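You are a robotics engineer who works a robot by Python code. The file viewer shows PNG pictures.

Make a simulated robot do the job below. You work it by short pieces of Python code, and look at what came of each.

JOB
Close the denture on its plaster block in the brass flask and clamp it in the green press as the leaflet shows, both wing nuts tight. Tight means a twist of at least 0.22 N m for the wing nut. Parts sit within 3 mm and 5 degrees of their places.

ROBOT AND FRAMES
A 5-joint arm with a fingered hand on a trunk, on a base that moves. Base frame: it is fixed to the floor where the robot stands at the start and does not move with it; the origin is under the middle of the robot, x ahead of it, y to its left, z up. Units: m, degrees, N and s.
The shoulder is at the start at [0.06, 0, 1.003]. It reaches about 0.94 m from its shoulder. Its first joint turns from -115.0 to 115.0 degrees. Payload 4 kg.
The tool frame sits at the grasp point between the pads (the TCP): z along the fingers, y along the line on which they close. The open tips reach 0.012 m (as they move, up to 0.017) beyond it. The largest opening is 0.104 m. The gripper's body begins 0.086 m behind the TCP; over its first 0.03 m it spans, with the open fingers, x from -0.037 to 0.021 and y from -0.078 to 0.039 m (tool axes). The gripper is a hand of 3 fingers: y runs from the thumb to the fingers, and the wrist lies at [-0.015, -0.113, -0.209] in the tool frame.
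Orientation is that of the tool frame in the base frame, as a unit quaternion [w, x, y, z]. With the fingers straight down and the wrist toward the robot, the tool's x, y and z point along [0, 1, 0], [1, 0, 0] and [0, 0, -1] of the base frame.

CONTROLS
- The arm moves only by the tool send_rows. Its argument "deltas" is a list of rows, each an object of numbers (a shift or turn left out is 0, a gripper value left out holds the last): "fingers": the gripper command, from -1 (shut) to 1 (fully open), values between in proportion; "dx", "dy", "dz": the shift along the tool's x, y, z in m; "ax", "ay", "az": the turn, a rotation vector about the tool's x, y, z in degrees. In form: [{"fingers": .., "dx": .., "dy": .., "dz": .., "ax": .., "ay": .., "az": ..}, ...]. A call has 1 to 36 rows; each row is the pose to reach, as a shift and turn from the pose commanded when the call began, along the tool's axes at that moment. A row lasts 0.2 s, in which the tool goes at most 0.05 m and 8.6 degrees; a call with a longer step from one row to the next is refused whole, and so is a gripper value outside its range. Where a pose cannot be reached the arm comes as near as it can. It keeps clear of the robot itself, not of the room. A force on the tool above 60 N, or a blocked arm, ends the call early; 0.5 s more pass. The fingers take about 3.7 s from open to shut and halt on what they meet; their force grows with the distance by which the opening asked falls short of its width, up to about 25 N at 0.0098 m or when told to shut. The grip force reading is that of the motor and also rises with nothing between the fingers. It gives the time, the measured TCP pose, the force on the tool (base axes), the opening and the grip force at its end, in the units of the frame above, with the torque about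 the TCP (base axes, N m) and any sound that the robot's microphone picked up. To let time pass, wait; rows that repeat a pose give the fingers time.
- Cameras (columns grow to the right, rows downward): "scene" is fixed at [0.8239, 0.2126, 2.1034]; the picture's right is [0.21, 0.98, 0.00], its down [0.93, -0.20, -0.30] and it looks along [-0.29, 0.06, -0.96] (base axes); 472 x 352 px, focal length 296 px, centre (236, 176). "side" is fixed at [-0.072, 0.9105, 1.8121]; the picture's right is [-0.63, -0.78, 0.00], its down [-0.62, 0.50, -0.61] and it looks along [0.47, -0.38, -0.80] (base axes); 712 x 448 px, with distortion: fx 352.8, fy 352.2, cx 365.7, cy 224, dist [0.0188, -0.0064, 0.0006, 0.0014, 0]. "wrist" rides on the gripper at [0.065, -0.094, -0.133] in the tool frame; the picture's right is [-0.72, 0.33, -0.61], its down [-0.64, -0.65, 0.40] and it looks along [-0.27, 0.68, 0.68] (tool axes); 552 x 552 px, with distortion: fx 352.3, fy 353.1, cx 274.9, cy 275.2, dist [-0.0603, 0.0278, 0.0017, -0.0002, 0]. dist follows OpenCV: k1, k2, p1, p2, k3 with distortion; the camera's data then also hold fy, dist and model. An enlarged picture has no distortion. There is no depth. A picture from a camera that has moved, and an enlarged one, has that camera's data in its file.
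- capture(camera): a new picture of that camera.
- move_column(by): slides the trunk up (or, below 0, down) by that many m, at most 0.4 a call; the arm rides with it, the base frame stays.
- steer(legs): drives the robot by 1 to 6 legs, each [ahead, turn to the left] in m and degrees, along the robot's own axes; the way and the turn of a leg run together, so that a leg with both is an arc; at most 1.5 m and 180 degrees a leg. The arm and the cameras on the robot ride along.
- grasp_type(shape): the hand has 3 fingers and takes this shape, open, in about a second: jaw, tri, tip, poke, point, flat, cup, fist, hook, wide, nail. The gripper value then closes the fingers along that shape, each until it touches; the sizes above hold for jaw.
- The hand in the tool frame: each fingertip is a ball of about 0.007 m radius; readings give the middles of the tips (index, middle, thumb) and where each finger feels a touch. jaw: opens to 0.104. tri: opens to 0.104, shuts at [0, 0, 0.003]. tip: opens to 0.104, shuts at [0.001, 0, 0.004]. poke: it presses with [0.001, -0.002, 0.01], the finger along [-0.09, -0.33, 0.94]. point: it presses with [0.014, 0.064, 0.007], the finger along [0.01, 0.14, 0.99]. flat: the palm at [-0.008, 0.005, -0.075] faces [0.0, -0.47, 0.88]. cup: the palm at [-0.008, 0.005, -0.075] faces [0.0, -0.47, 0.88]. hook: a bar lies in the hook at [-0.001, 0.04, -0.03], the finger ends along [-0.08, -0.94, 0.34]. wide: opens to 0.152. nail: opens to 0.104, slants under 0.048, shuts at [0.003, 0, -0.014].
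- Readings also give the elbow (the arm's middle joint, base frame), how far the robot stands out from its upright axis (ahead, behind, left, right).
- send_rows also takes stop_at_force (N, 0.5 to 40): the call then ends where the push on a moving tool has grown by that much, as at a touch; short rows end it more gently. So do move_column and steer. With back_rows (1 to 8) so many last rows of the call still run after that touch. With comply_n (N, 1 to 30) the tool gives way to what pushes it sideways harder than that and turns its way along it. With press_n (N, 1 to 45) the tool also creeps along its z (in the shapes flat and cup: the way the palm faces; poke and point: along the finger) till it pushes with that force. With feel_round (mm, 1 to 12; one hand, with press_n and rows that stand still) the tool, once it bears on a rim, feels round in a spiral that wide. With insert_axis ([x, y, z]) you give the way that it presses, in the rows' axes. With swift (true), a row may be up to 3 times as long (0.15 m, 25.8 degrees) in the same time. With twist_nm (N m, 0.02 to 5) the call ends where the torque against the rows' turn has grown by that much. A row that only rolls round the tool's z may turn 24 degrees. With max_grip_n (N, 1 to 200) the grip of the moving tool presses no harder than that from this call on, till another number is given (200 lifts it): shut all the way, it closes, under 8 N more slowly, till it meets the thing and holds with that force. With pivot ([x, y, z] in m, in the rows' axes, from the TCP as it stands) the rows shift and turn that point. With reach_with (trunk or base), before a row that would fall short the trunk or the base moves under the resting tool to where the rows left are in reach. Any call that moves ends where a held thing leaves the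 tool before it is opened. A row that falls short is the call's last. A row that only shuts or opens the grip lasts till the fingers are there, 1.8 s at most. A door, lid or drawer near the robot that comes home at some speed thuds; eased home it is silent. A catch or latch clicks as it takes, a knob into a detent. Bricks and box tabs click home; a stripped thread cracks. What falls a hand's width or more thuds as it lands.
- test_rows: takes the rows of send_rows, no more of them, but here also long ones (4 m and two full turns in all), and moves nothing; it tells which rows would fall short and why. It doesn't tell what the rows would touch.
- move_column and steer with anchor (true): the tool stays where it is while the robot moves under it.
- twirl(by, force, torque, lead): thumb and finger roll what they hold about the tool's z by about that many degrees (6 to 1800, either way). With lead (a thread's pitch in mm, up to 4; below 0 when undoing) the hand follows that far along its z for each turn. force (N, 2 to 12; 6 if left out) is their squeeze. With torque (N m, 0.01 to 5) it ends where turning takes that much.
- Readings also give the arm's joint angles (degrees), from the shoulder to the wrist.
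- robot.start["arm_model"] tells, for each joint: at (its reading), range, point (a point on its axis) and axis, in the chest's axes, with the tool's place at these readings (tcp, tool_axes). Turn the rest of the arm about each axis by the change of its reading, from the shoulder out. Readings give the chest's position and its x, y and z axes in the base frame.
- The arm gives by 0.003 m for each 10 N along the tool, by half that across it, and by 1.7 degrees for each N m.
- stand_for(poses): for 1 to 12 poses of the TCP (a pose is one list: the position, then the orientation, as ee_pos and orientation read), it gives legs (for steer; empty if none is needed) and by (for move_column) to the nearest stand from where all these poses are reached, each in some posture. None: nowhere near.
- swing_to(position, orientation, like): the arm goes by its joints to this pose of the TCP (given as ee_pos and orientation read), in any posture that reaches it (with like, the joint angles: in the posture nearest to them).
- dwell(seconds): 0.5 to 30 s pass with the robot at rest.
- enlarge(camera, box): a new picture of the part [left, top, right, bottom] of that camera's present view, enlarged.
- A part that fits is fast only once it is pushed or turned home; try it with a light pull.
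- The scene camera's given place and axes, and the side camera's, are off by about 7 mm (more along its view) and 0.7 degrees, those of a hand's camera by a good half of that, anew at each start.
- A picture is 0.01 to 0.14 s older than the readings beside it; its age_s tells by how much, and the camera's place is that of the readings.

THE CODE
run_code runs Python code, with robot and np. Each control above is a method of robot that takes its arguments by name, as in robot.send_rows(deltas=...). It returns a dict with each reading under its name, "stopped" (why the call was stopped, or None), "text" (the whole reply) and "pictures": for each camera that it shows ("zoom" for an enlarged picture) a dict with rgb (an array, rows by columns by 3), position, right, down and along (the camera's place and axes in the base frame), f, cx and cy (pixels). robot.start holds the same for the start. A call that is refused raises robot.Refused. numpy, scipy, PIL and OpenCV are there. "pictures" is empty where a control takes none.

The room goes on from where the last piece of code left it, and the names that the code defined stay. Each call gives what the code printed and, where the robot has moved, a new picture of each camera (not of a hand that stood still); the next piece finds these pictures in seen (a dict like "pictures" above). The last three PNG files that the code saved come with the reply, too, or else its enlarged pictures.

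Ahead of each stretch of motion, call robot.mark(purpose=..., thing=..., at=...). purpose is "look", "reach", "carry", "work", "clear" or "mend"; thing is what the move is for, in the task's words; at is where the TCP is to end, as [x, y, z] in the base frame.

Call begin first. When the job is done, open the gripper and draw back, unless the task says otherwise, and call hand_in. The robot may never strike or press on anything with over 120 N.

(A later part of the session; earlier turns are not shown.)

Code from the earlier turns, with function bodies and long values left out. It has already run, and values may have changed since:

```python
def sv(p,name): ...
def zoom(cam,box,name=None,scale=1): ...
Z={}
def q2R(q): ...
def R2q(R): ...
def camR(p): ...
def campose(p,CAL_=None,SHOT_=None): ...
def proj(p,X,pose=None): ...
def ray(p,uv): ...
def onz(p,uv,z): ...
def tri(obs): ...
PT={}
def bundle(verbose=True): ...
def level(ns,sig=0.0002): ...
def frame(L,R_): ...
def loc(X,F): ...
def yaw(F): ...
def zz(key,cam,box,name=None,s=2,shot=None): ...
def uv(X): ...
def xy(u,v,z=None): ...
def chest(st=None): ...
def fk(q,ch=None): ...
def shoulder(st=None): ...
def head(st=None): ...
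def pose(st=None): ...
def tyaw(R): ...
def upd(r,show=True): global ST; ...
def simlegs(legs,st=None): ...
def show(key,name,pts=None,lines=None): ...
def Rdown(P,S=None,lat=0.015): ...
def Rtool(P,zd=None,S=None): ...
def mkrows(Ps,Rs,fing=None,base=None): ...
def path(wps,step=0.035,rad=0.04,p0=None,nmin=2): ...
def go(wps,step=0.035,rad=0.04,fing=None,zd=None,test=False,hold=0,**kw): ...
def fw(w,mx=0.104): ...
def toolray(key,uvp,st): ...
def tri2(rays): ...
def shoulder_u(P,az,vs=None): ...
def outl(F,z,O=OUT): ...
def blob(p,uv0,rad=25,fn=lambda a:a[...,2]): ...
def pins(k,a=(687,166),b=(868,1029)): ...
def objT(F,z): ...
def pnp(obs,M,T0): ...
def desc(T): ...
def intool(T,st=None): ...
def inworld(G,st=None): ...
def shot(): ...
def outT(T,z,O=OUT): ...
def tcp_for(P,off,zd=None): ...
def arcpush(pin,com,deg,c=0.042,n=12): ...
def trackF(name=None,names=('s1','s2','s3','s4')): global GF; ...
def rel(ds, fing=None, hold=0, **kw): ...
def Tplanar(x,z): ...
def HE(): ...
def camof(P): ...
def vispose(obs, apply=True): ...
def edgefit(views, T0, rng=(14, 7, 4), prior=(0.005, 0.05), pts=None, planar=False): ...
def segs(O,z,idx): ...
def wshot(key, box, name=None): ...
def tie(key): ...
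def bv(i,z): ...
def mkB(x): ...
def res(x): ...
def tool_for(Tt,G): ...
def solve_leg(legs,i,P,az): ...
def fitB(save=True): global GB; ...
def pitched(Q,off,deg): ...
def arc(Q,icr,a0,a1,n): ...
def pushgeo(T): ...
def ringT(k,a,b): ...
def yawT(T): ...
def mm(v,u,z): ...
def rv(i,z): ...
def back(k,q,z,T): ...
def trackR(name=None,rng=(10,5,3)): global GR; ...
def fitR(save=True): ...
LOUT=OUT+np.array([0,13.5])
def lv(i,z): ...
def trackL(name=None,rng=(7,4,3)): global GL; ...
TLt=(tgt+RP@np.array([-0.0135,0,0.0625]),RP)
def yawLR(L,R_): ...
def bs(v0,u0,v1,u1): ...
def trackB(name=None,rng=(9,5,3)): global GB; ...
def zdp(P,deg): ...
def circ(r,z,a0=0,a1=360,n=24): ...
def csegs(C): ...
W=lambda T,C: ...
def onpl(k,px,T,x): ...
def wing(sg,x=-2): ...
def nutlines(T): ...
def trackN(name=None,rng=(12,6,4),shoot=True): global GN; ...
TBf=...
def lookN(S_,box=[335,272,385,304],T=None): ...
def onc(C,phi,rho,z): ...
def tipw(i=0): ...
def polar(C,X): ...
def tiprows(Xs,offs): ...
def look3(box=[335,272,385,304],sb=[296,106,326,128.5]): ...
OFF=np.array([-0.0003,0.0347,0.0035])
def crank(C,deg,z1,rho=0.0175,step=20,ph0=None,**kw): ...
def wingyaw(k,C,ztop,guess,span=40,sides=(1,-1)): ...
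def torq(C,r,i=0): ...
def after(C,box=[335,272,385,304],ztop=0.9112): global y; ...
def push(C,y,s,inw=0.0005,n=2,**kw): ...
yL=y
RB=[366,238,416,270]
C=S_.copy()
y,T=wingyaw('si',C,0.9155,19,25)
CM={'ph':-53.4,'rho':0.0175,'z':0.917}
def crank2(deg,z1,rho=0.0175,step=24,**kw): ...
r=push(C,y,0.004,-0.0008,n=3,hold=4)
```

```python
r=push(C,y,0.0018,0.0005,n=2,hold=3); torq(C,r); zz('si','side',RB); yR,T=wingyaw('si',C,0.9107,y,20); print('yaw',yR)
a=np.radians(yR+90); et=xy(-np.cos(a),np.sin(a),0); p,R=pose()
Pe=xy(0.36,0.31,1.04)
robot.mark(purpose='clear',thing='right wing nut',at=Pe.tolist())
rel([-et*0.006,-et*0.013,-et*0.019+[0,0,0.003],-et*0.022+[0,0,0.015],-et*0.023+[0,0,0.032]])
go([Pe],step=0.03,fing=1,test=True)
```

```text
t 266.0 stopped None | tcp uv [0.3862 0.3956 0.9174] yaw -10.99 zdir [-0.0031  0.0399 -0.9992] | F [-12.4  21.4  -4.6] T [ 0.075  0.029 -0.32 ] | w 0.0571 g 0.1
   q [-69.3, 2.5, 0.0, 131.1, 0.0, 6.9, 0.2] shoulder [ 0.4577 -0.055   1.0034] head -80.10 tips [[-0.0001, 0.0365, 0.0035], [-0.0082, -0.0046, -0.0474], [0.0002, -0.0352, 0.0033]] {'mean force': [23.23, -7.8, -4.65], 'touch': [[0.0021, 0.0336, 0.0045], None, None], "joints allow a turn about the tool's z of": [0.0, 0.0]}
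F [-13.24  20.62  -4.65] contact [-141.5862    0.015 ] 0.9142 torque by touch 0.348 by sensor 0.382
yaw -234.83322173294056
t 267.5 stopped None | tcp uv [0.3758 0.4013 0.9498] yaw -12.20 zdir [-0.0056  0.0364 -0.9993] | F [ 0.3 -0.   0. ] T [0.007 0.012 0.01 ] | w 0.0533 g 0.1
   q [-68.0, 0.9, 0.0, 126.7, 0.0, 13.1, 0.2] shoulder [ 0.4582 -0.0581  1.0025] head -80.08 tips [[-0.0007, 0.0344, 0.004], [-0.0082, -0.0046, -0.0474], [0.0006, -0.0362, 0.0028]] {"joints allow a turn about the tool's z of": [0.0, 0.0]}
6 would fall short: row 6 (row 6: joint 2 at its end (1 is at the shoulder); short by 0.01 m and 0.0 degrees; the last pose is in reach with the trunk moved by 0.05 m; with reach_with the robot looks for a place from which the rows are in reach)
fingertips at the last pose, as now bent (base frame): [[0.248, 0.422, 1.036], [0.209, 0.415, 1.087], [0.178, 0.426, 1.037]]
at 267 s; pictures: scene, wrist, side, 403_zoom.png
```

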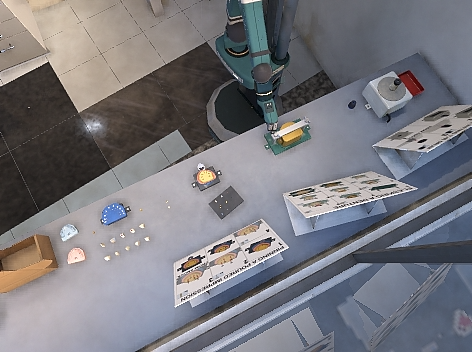

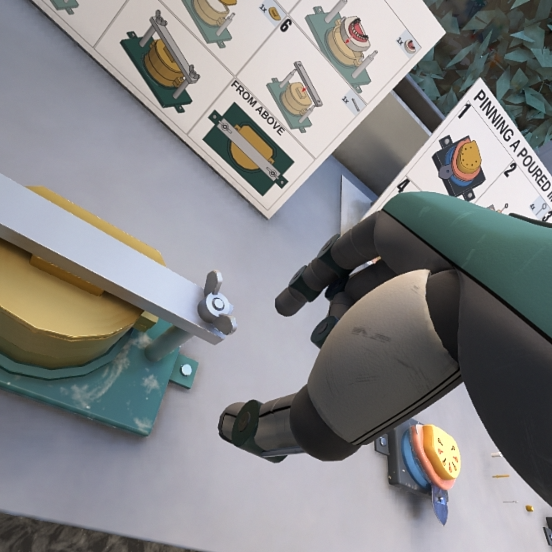

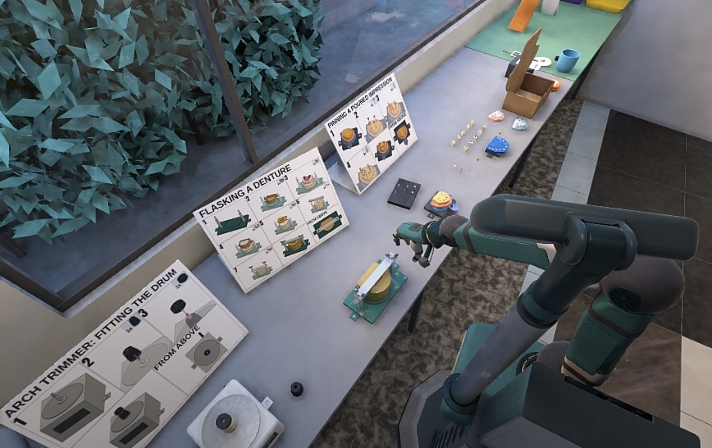

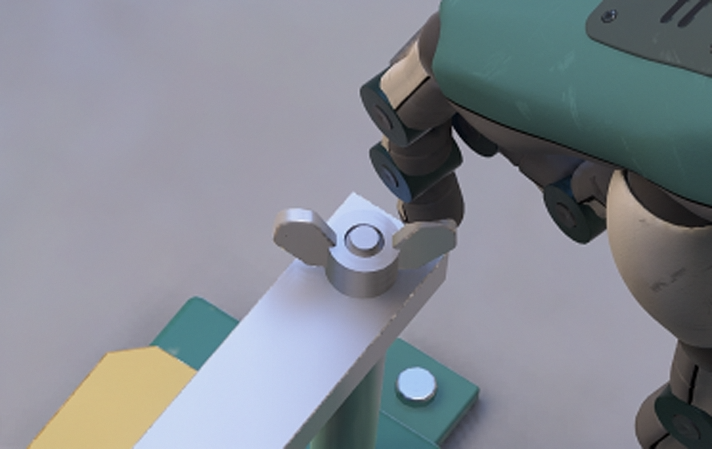

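```python
Pe=xy(0.31,0.35,1.04); robot.mark(purpose='clear',thing='right wing nut',at=Pe.tolist())
go([Pe],step=0.018,fing=1)
zz('si','side',RB); print('right yaw',wingyaw('si',PT['studR'],0.9107,yR,20)[0],'was',yR)
zz('si','side',[335,272,385,304]); print('left yaw',wingyaw('si',PT['studL'],0.9104,yL,20)[0],'was',yL)
zz('sc','scene',[262,104,322,149],'sc.png',3); zz('si','side',[322,248,436,322],'si.png',2); wshot('t',[0,200,260,460],'t.png')
hs=[bs(12.6,93,-12.6,93),bs(-12.6,55,-12.6,-55),bs(12.6,55,12.6,-55),bs(12.6,-93,-12.6,-93)]
Tb=edgefit({'sc':hs,'si':hs},TBf,(5,3)); Tl=edgefit({'sc':segs(LOUT,0,[4,5,6,7,11,12]),'si':segs(LOUT,0,[3,4,5,6,7,12])},TLt,(5,3))
```

```text
t 269.8 stopped None | tcp uv [0.3089 0.3506 1.0398] yaw -22.17 zdir [-0.0009  0.0027 -1.    ] | F [-0.9 -0.9 -0.5] T [-0.029 -0.007 -0.01 ] | w 0.0978 g 0.0
   q [-58.0, -10.1, 0.0, 121.5, 0.0, 31.4, 0.1] shoulder [ 0.4582 -0.0582  1.0025] head -80.08 tips [[0.0001, 0.0583, 0.003], [-0.0082, -0.0046, -0.0474], [-0.0005, -0.0592, 0.0011]] {"joints allow a turn about the tool's z of": [0.0, 0.0]}
right yaw -234.33322173294056 was -234.83322173294056
left yaw -256.68159765785936 was -256.68159765785936
edgefit n 162 med 0.64 uv [0.4687 0.4413 0.8999] yaw -0.20 tilt(u,v) [0.21 0.02]
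edgefit n 100 med 0.86 uv [0.4693 0.4409 0.8755] yaw 0.72 tilt(u,v) [-0.9  -0.99]
at 272 s; pictures: scene, wrist, side, sc.png, si.png, t.png
```

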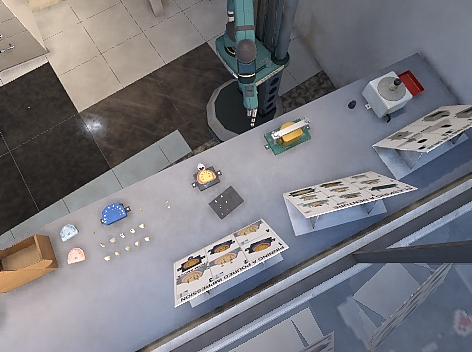

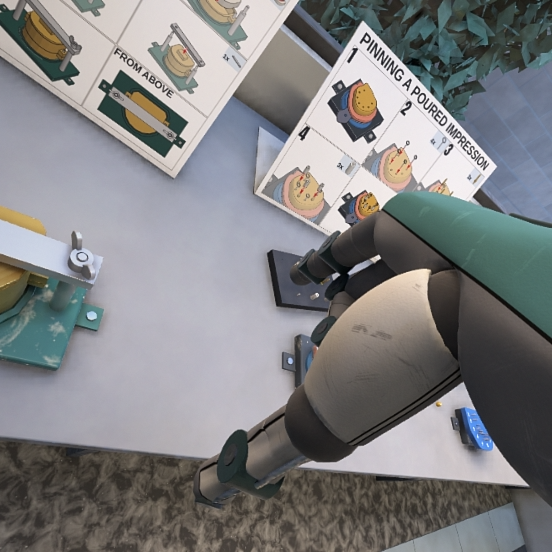

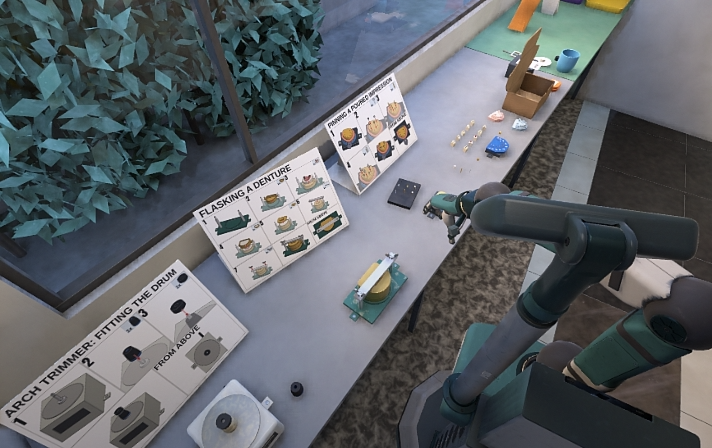

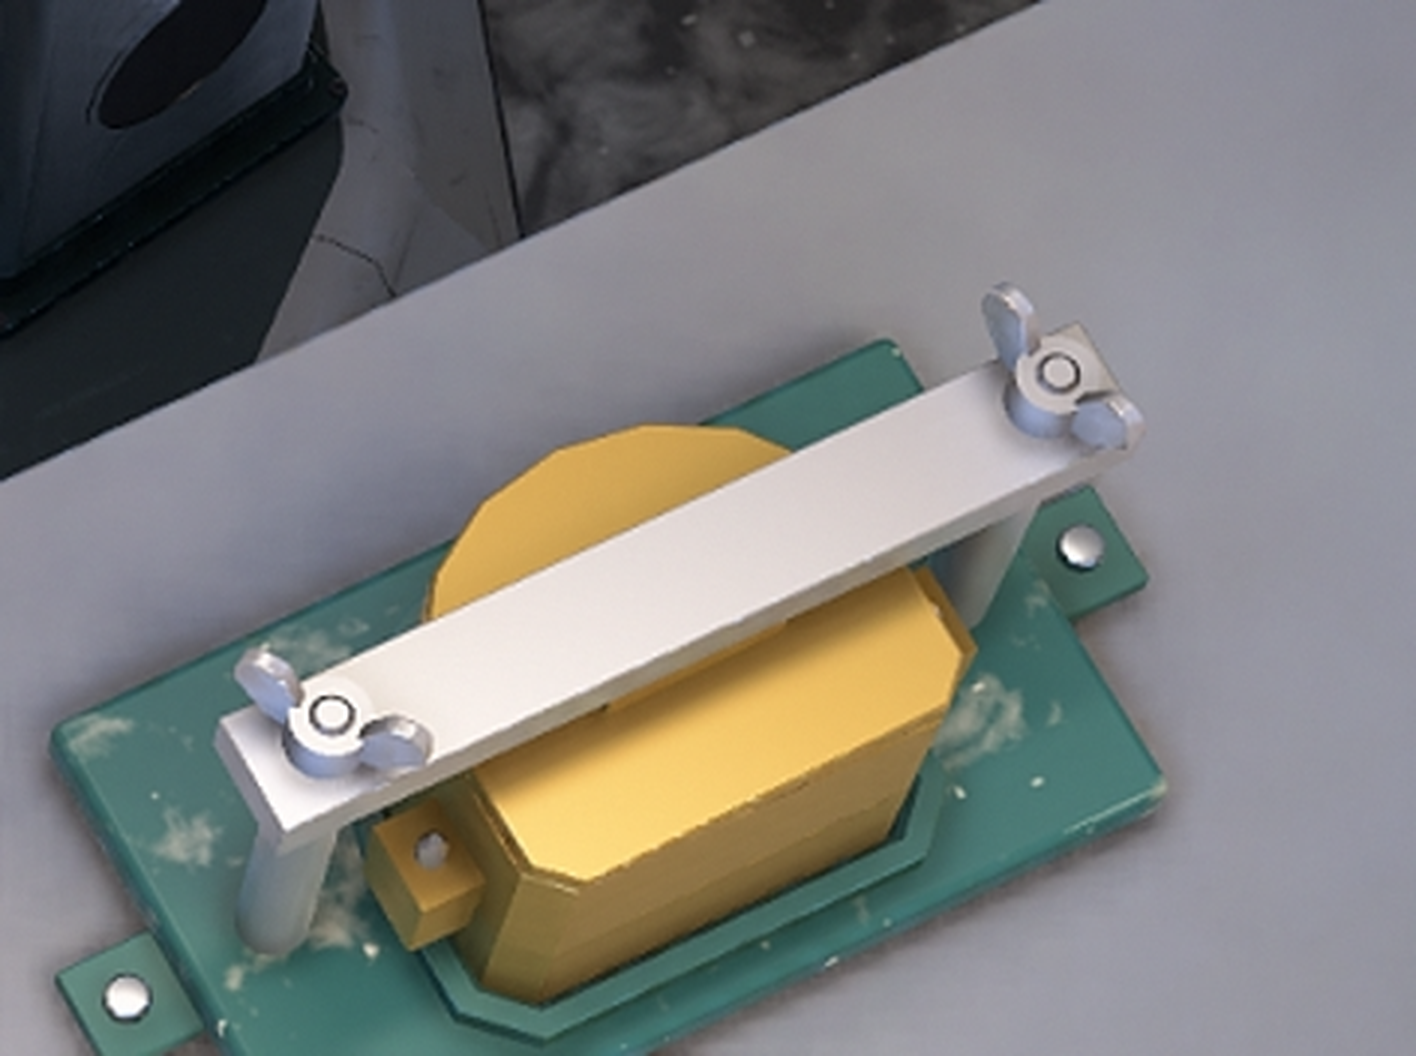

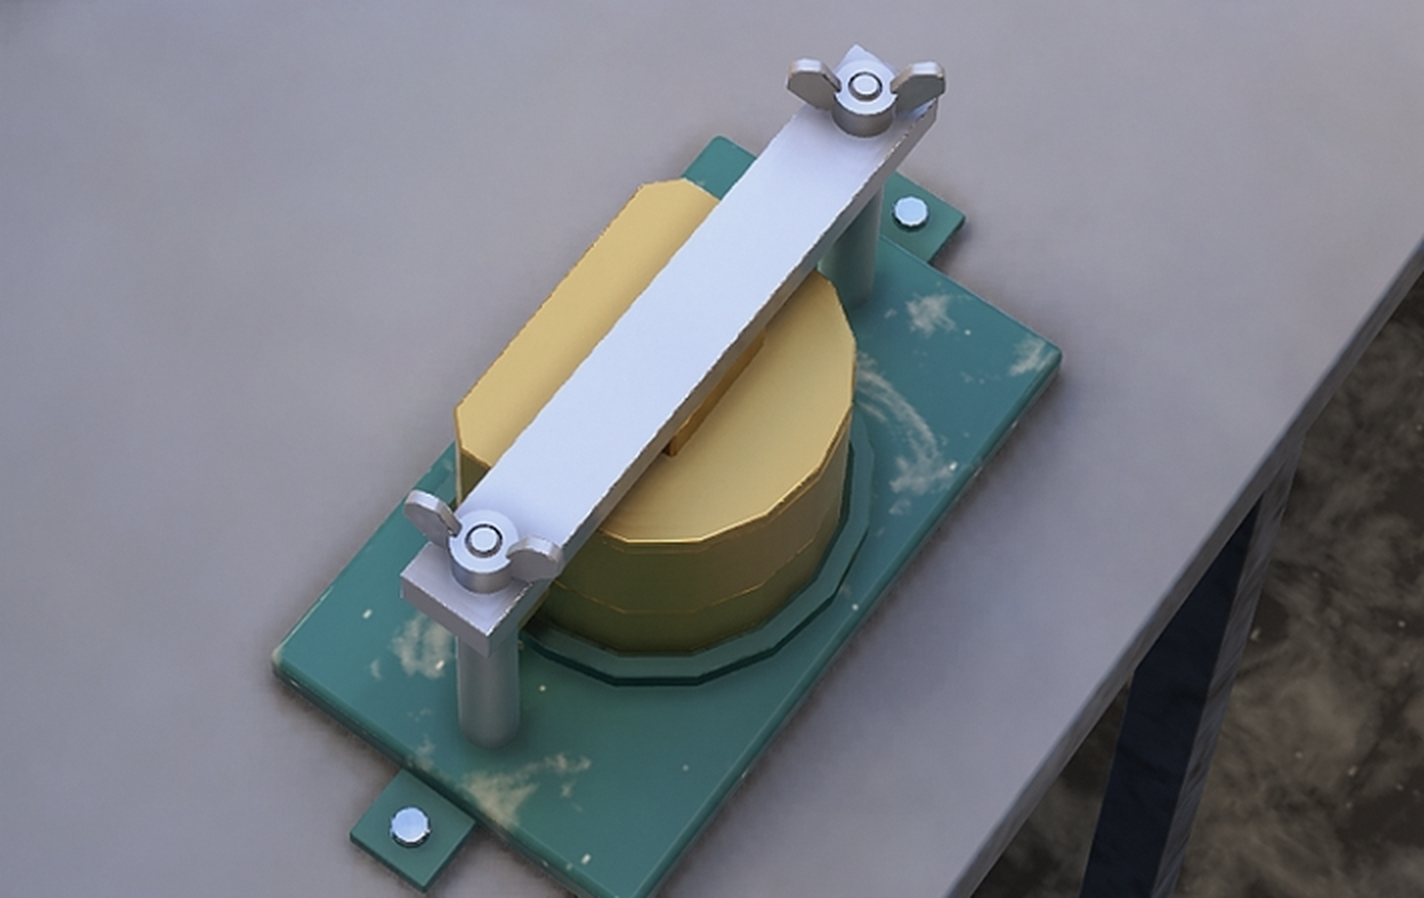

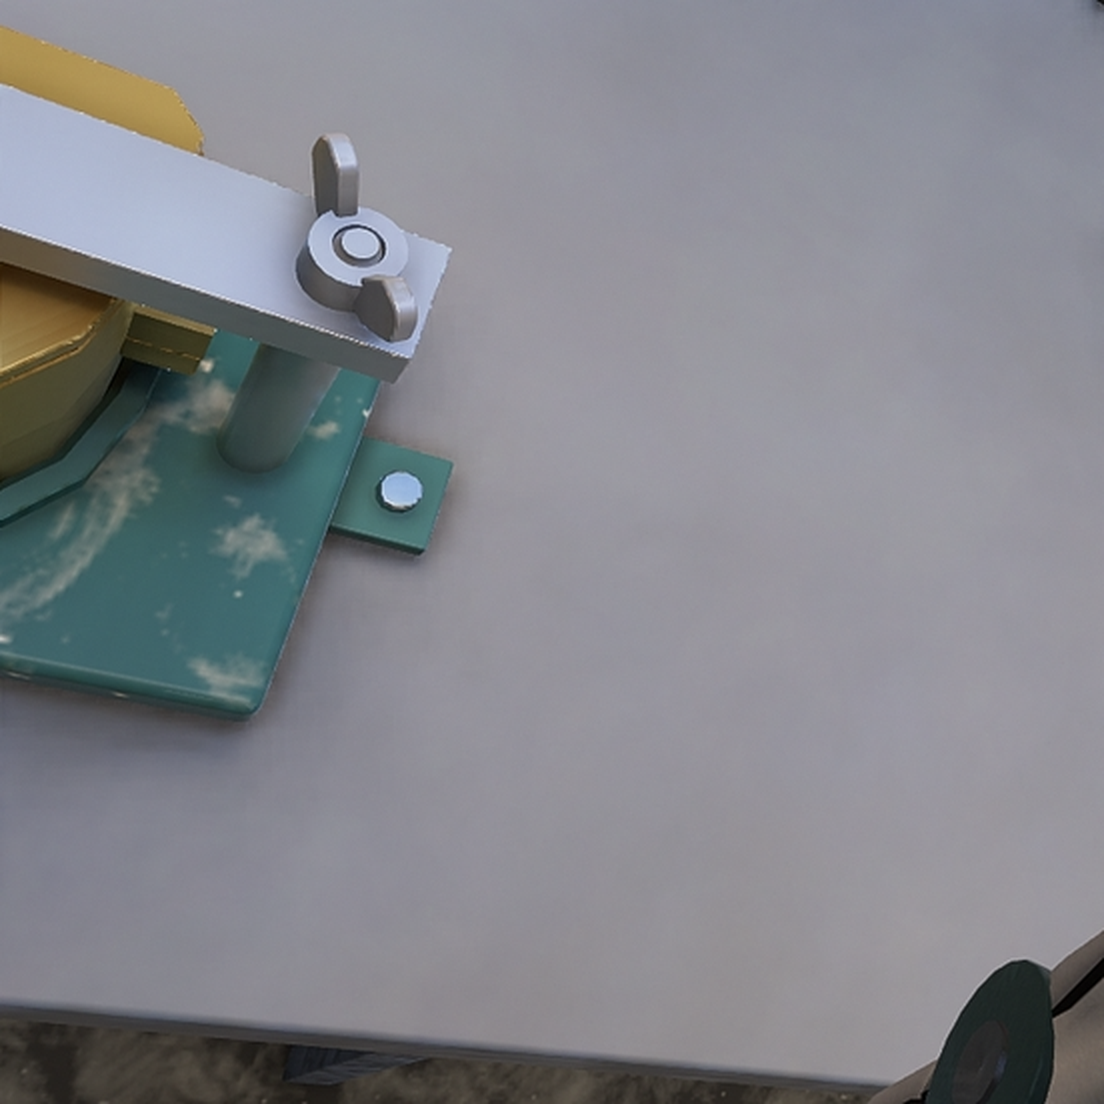

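Request:
hand_in()

```text
Handed in.
```

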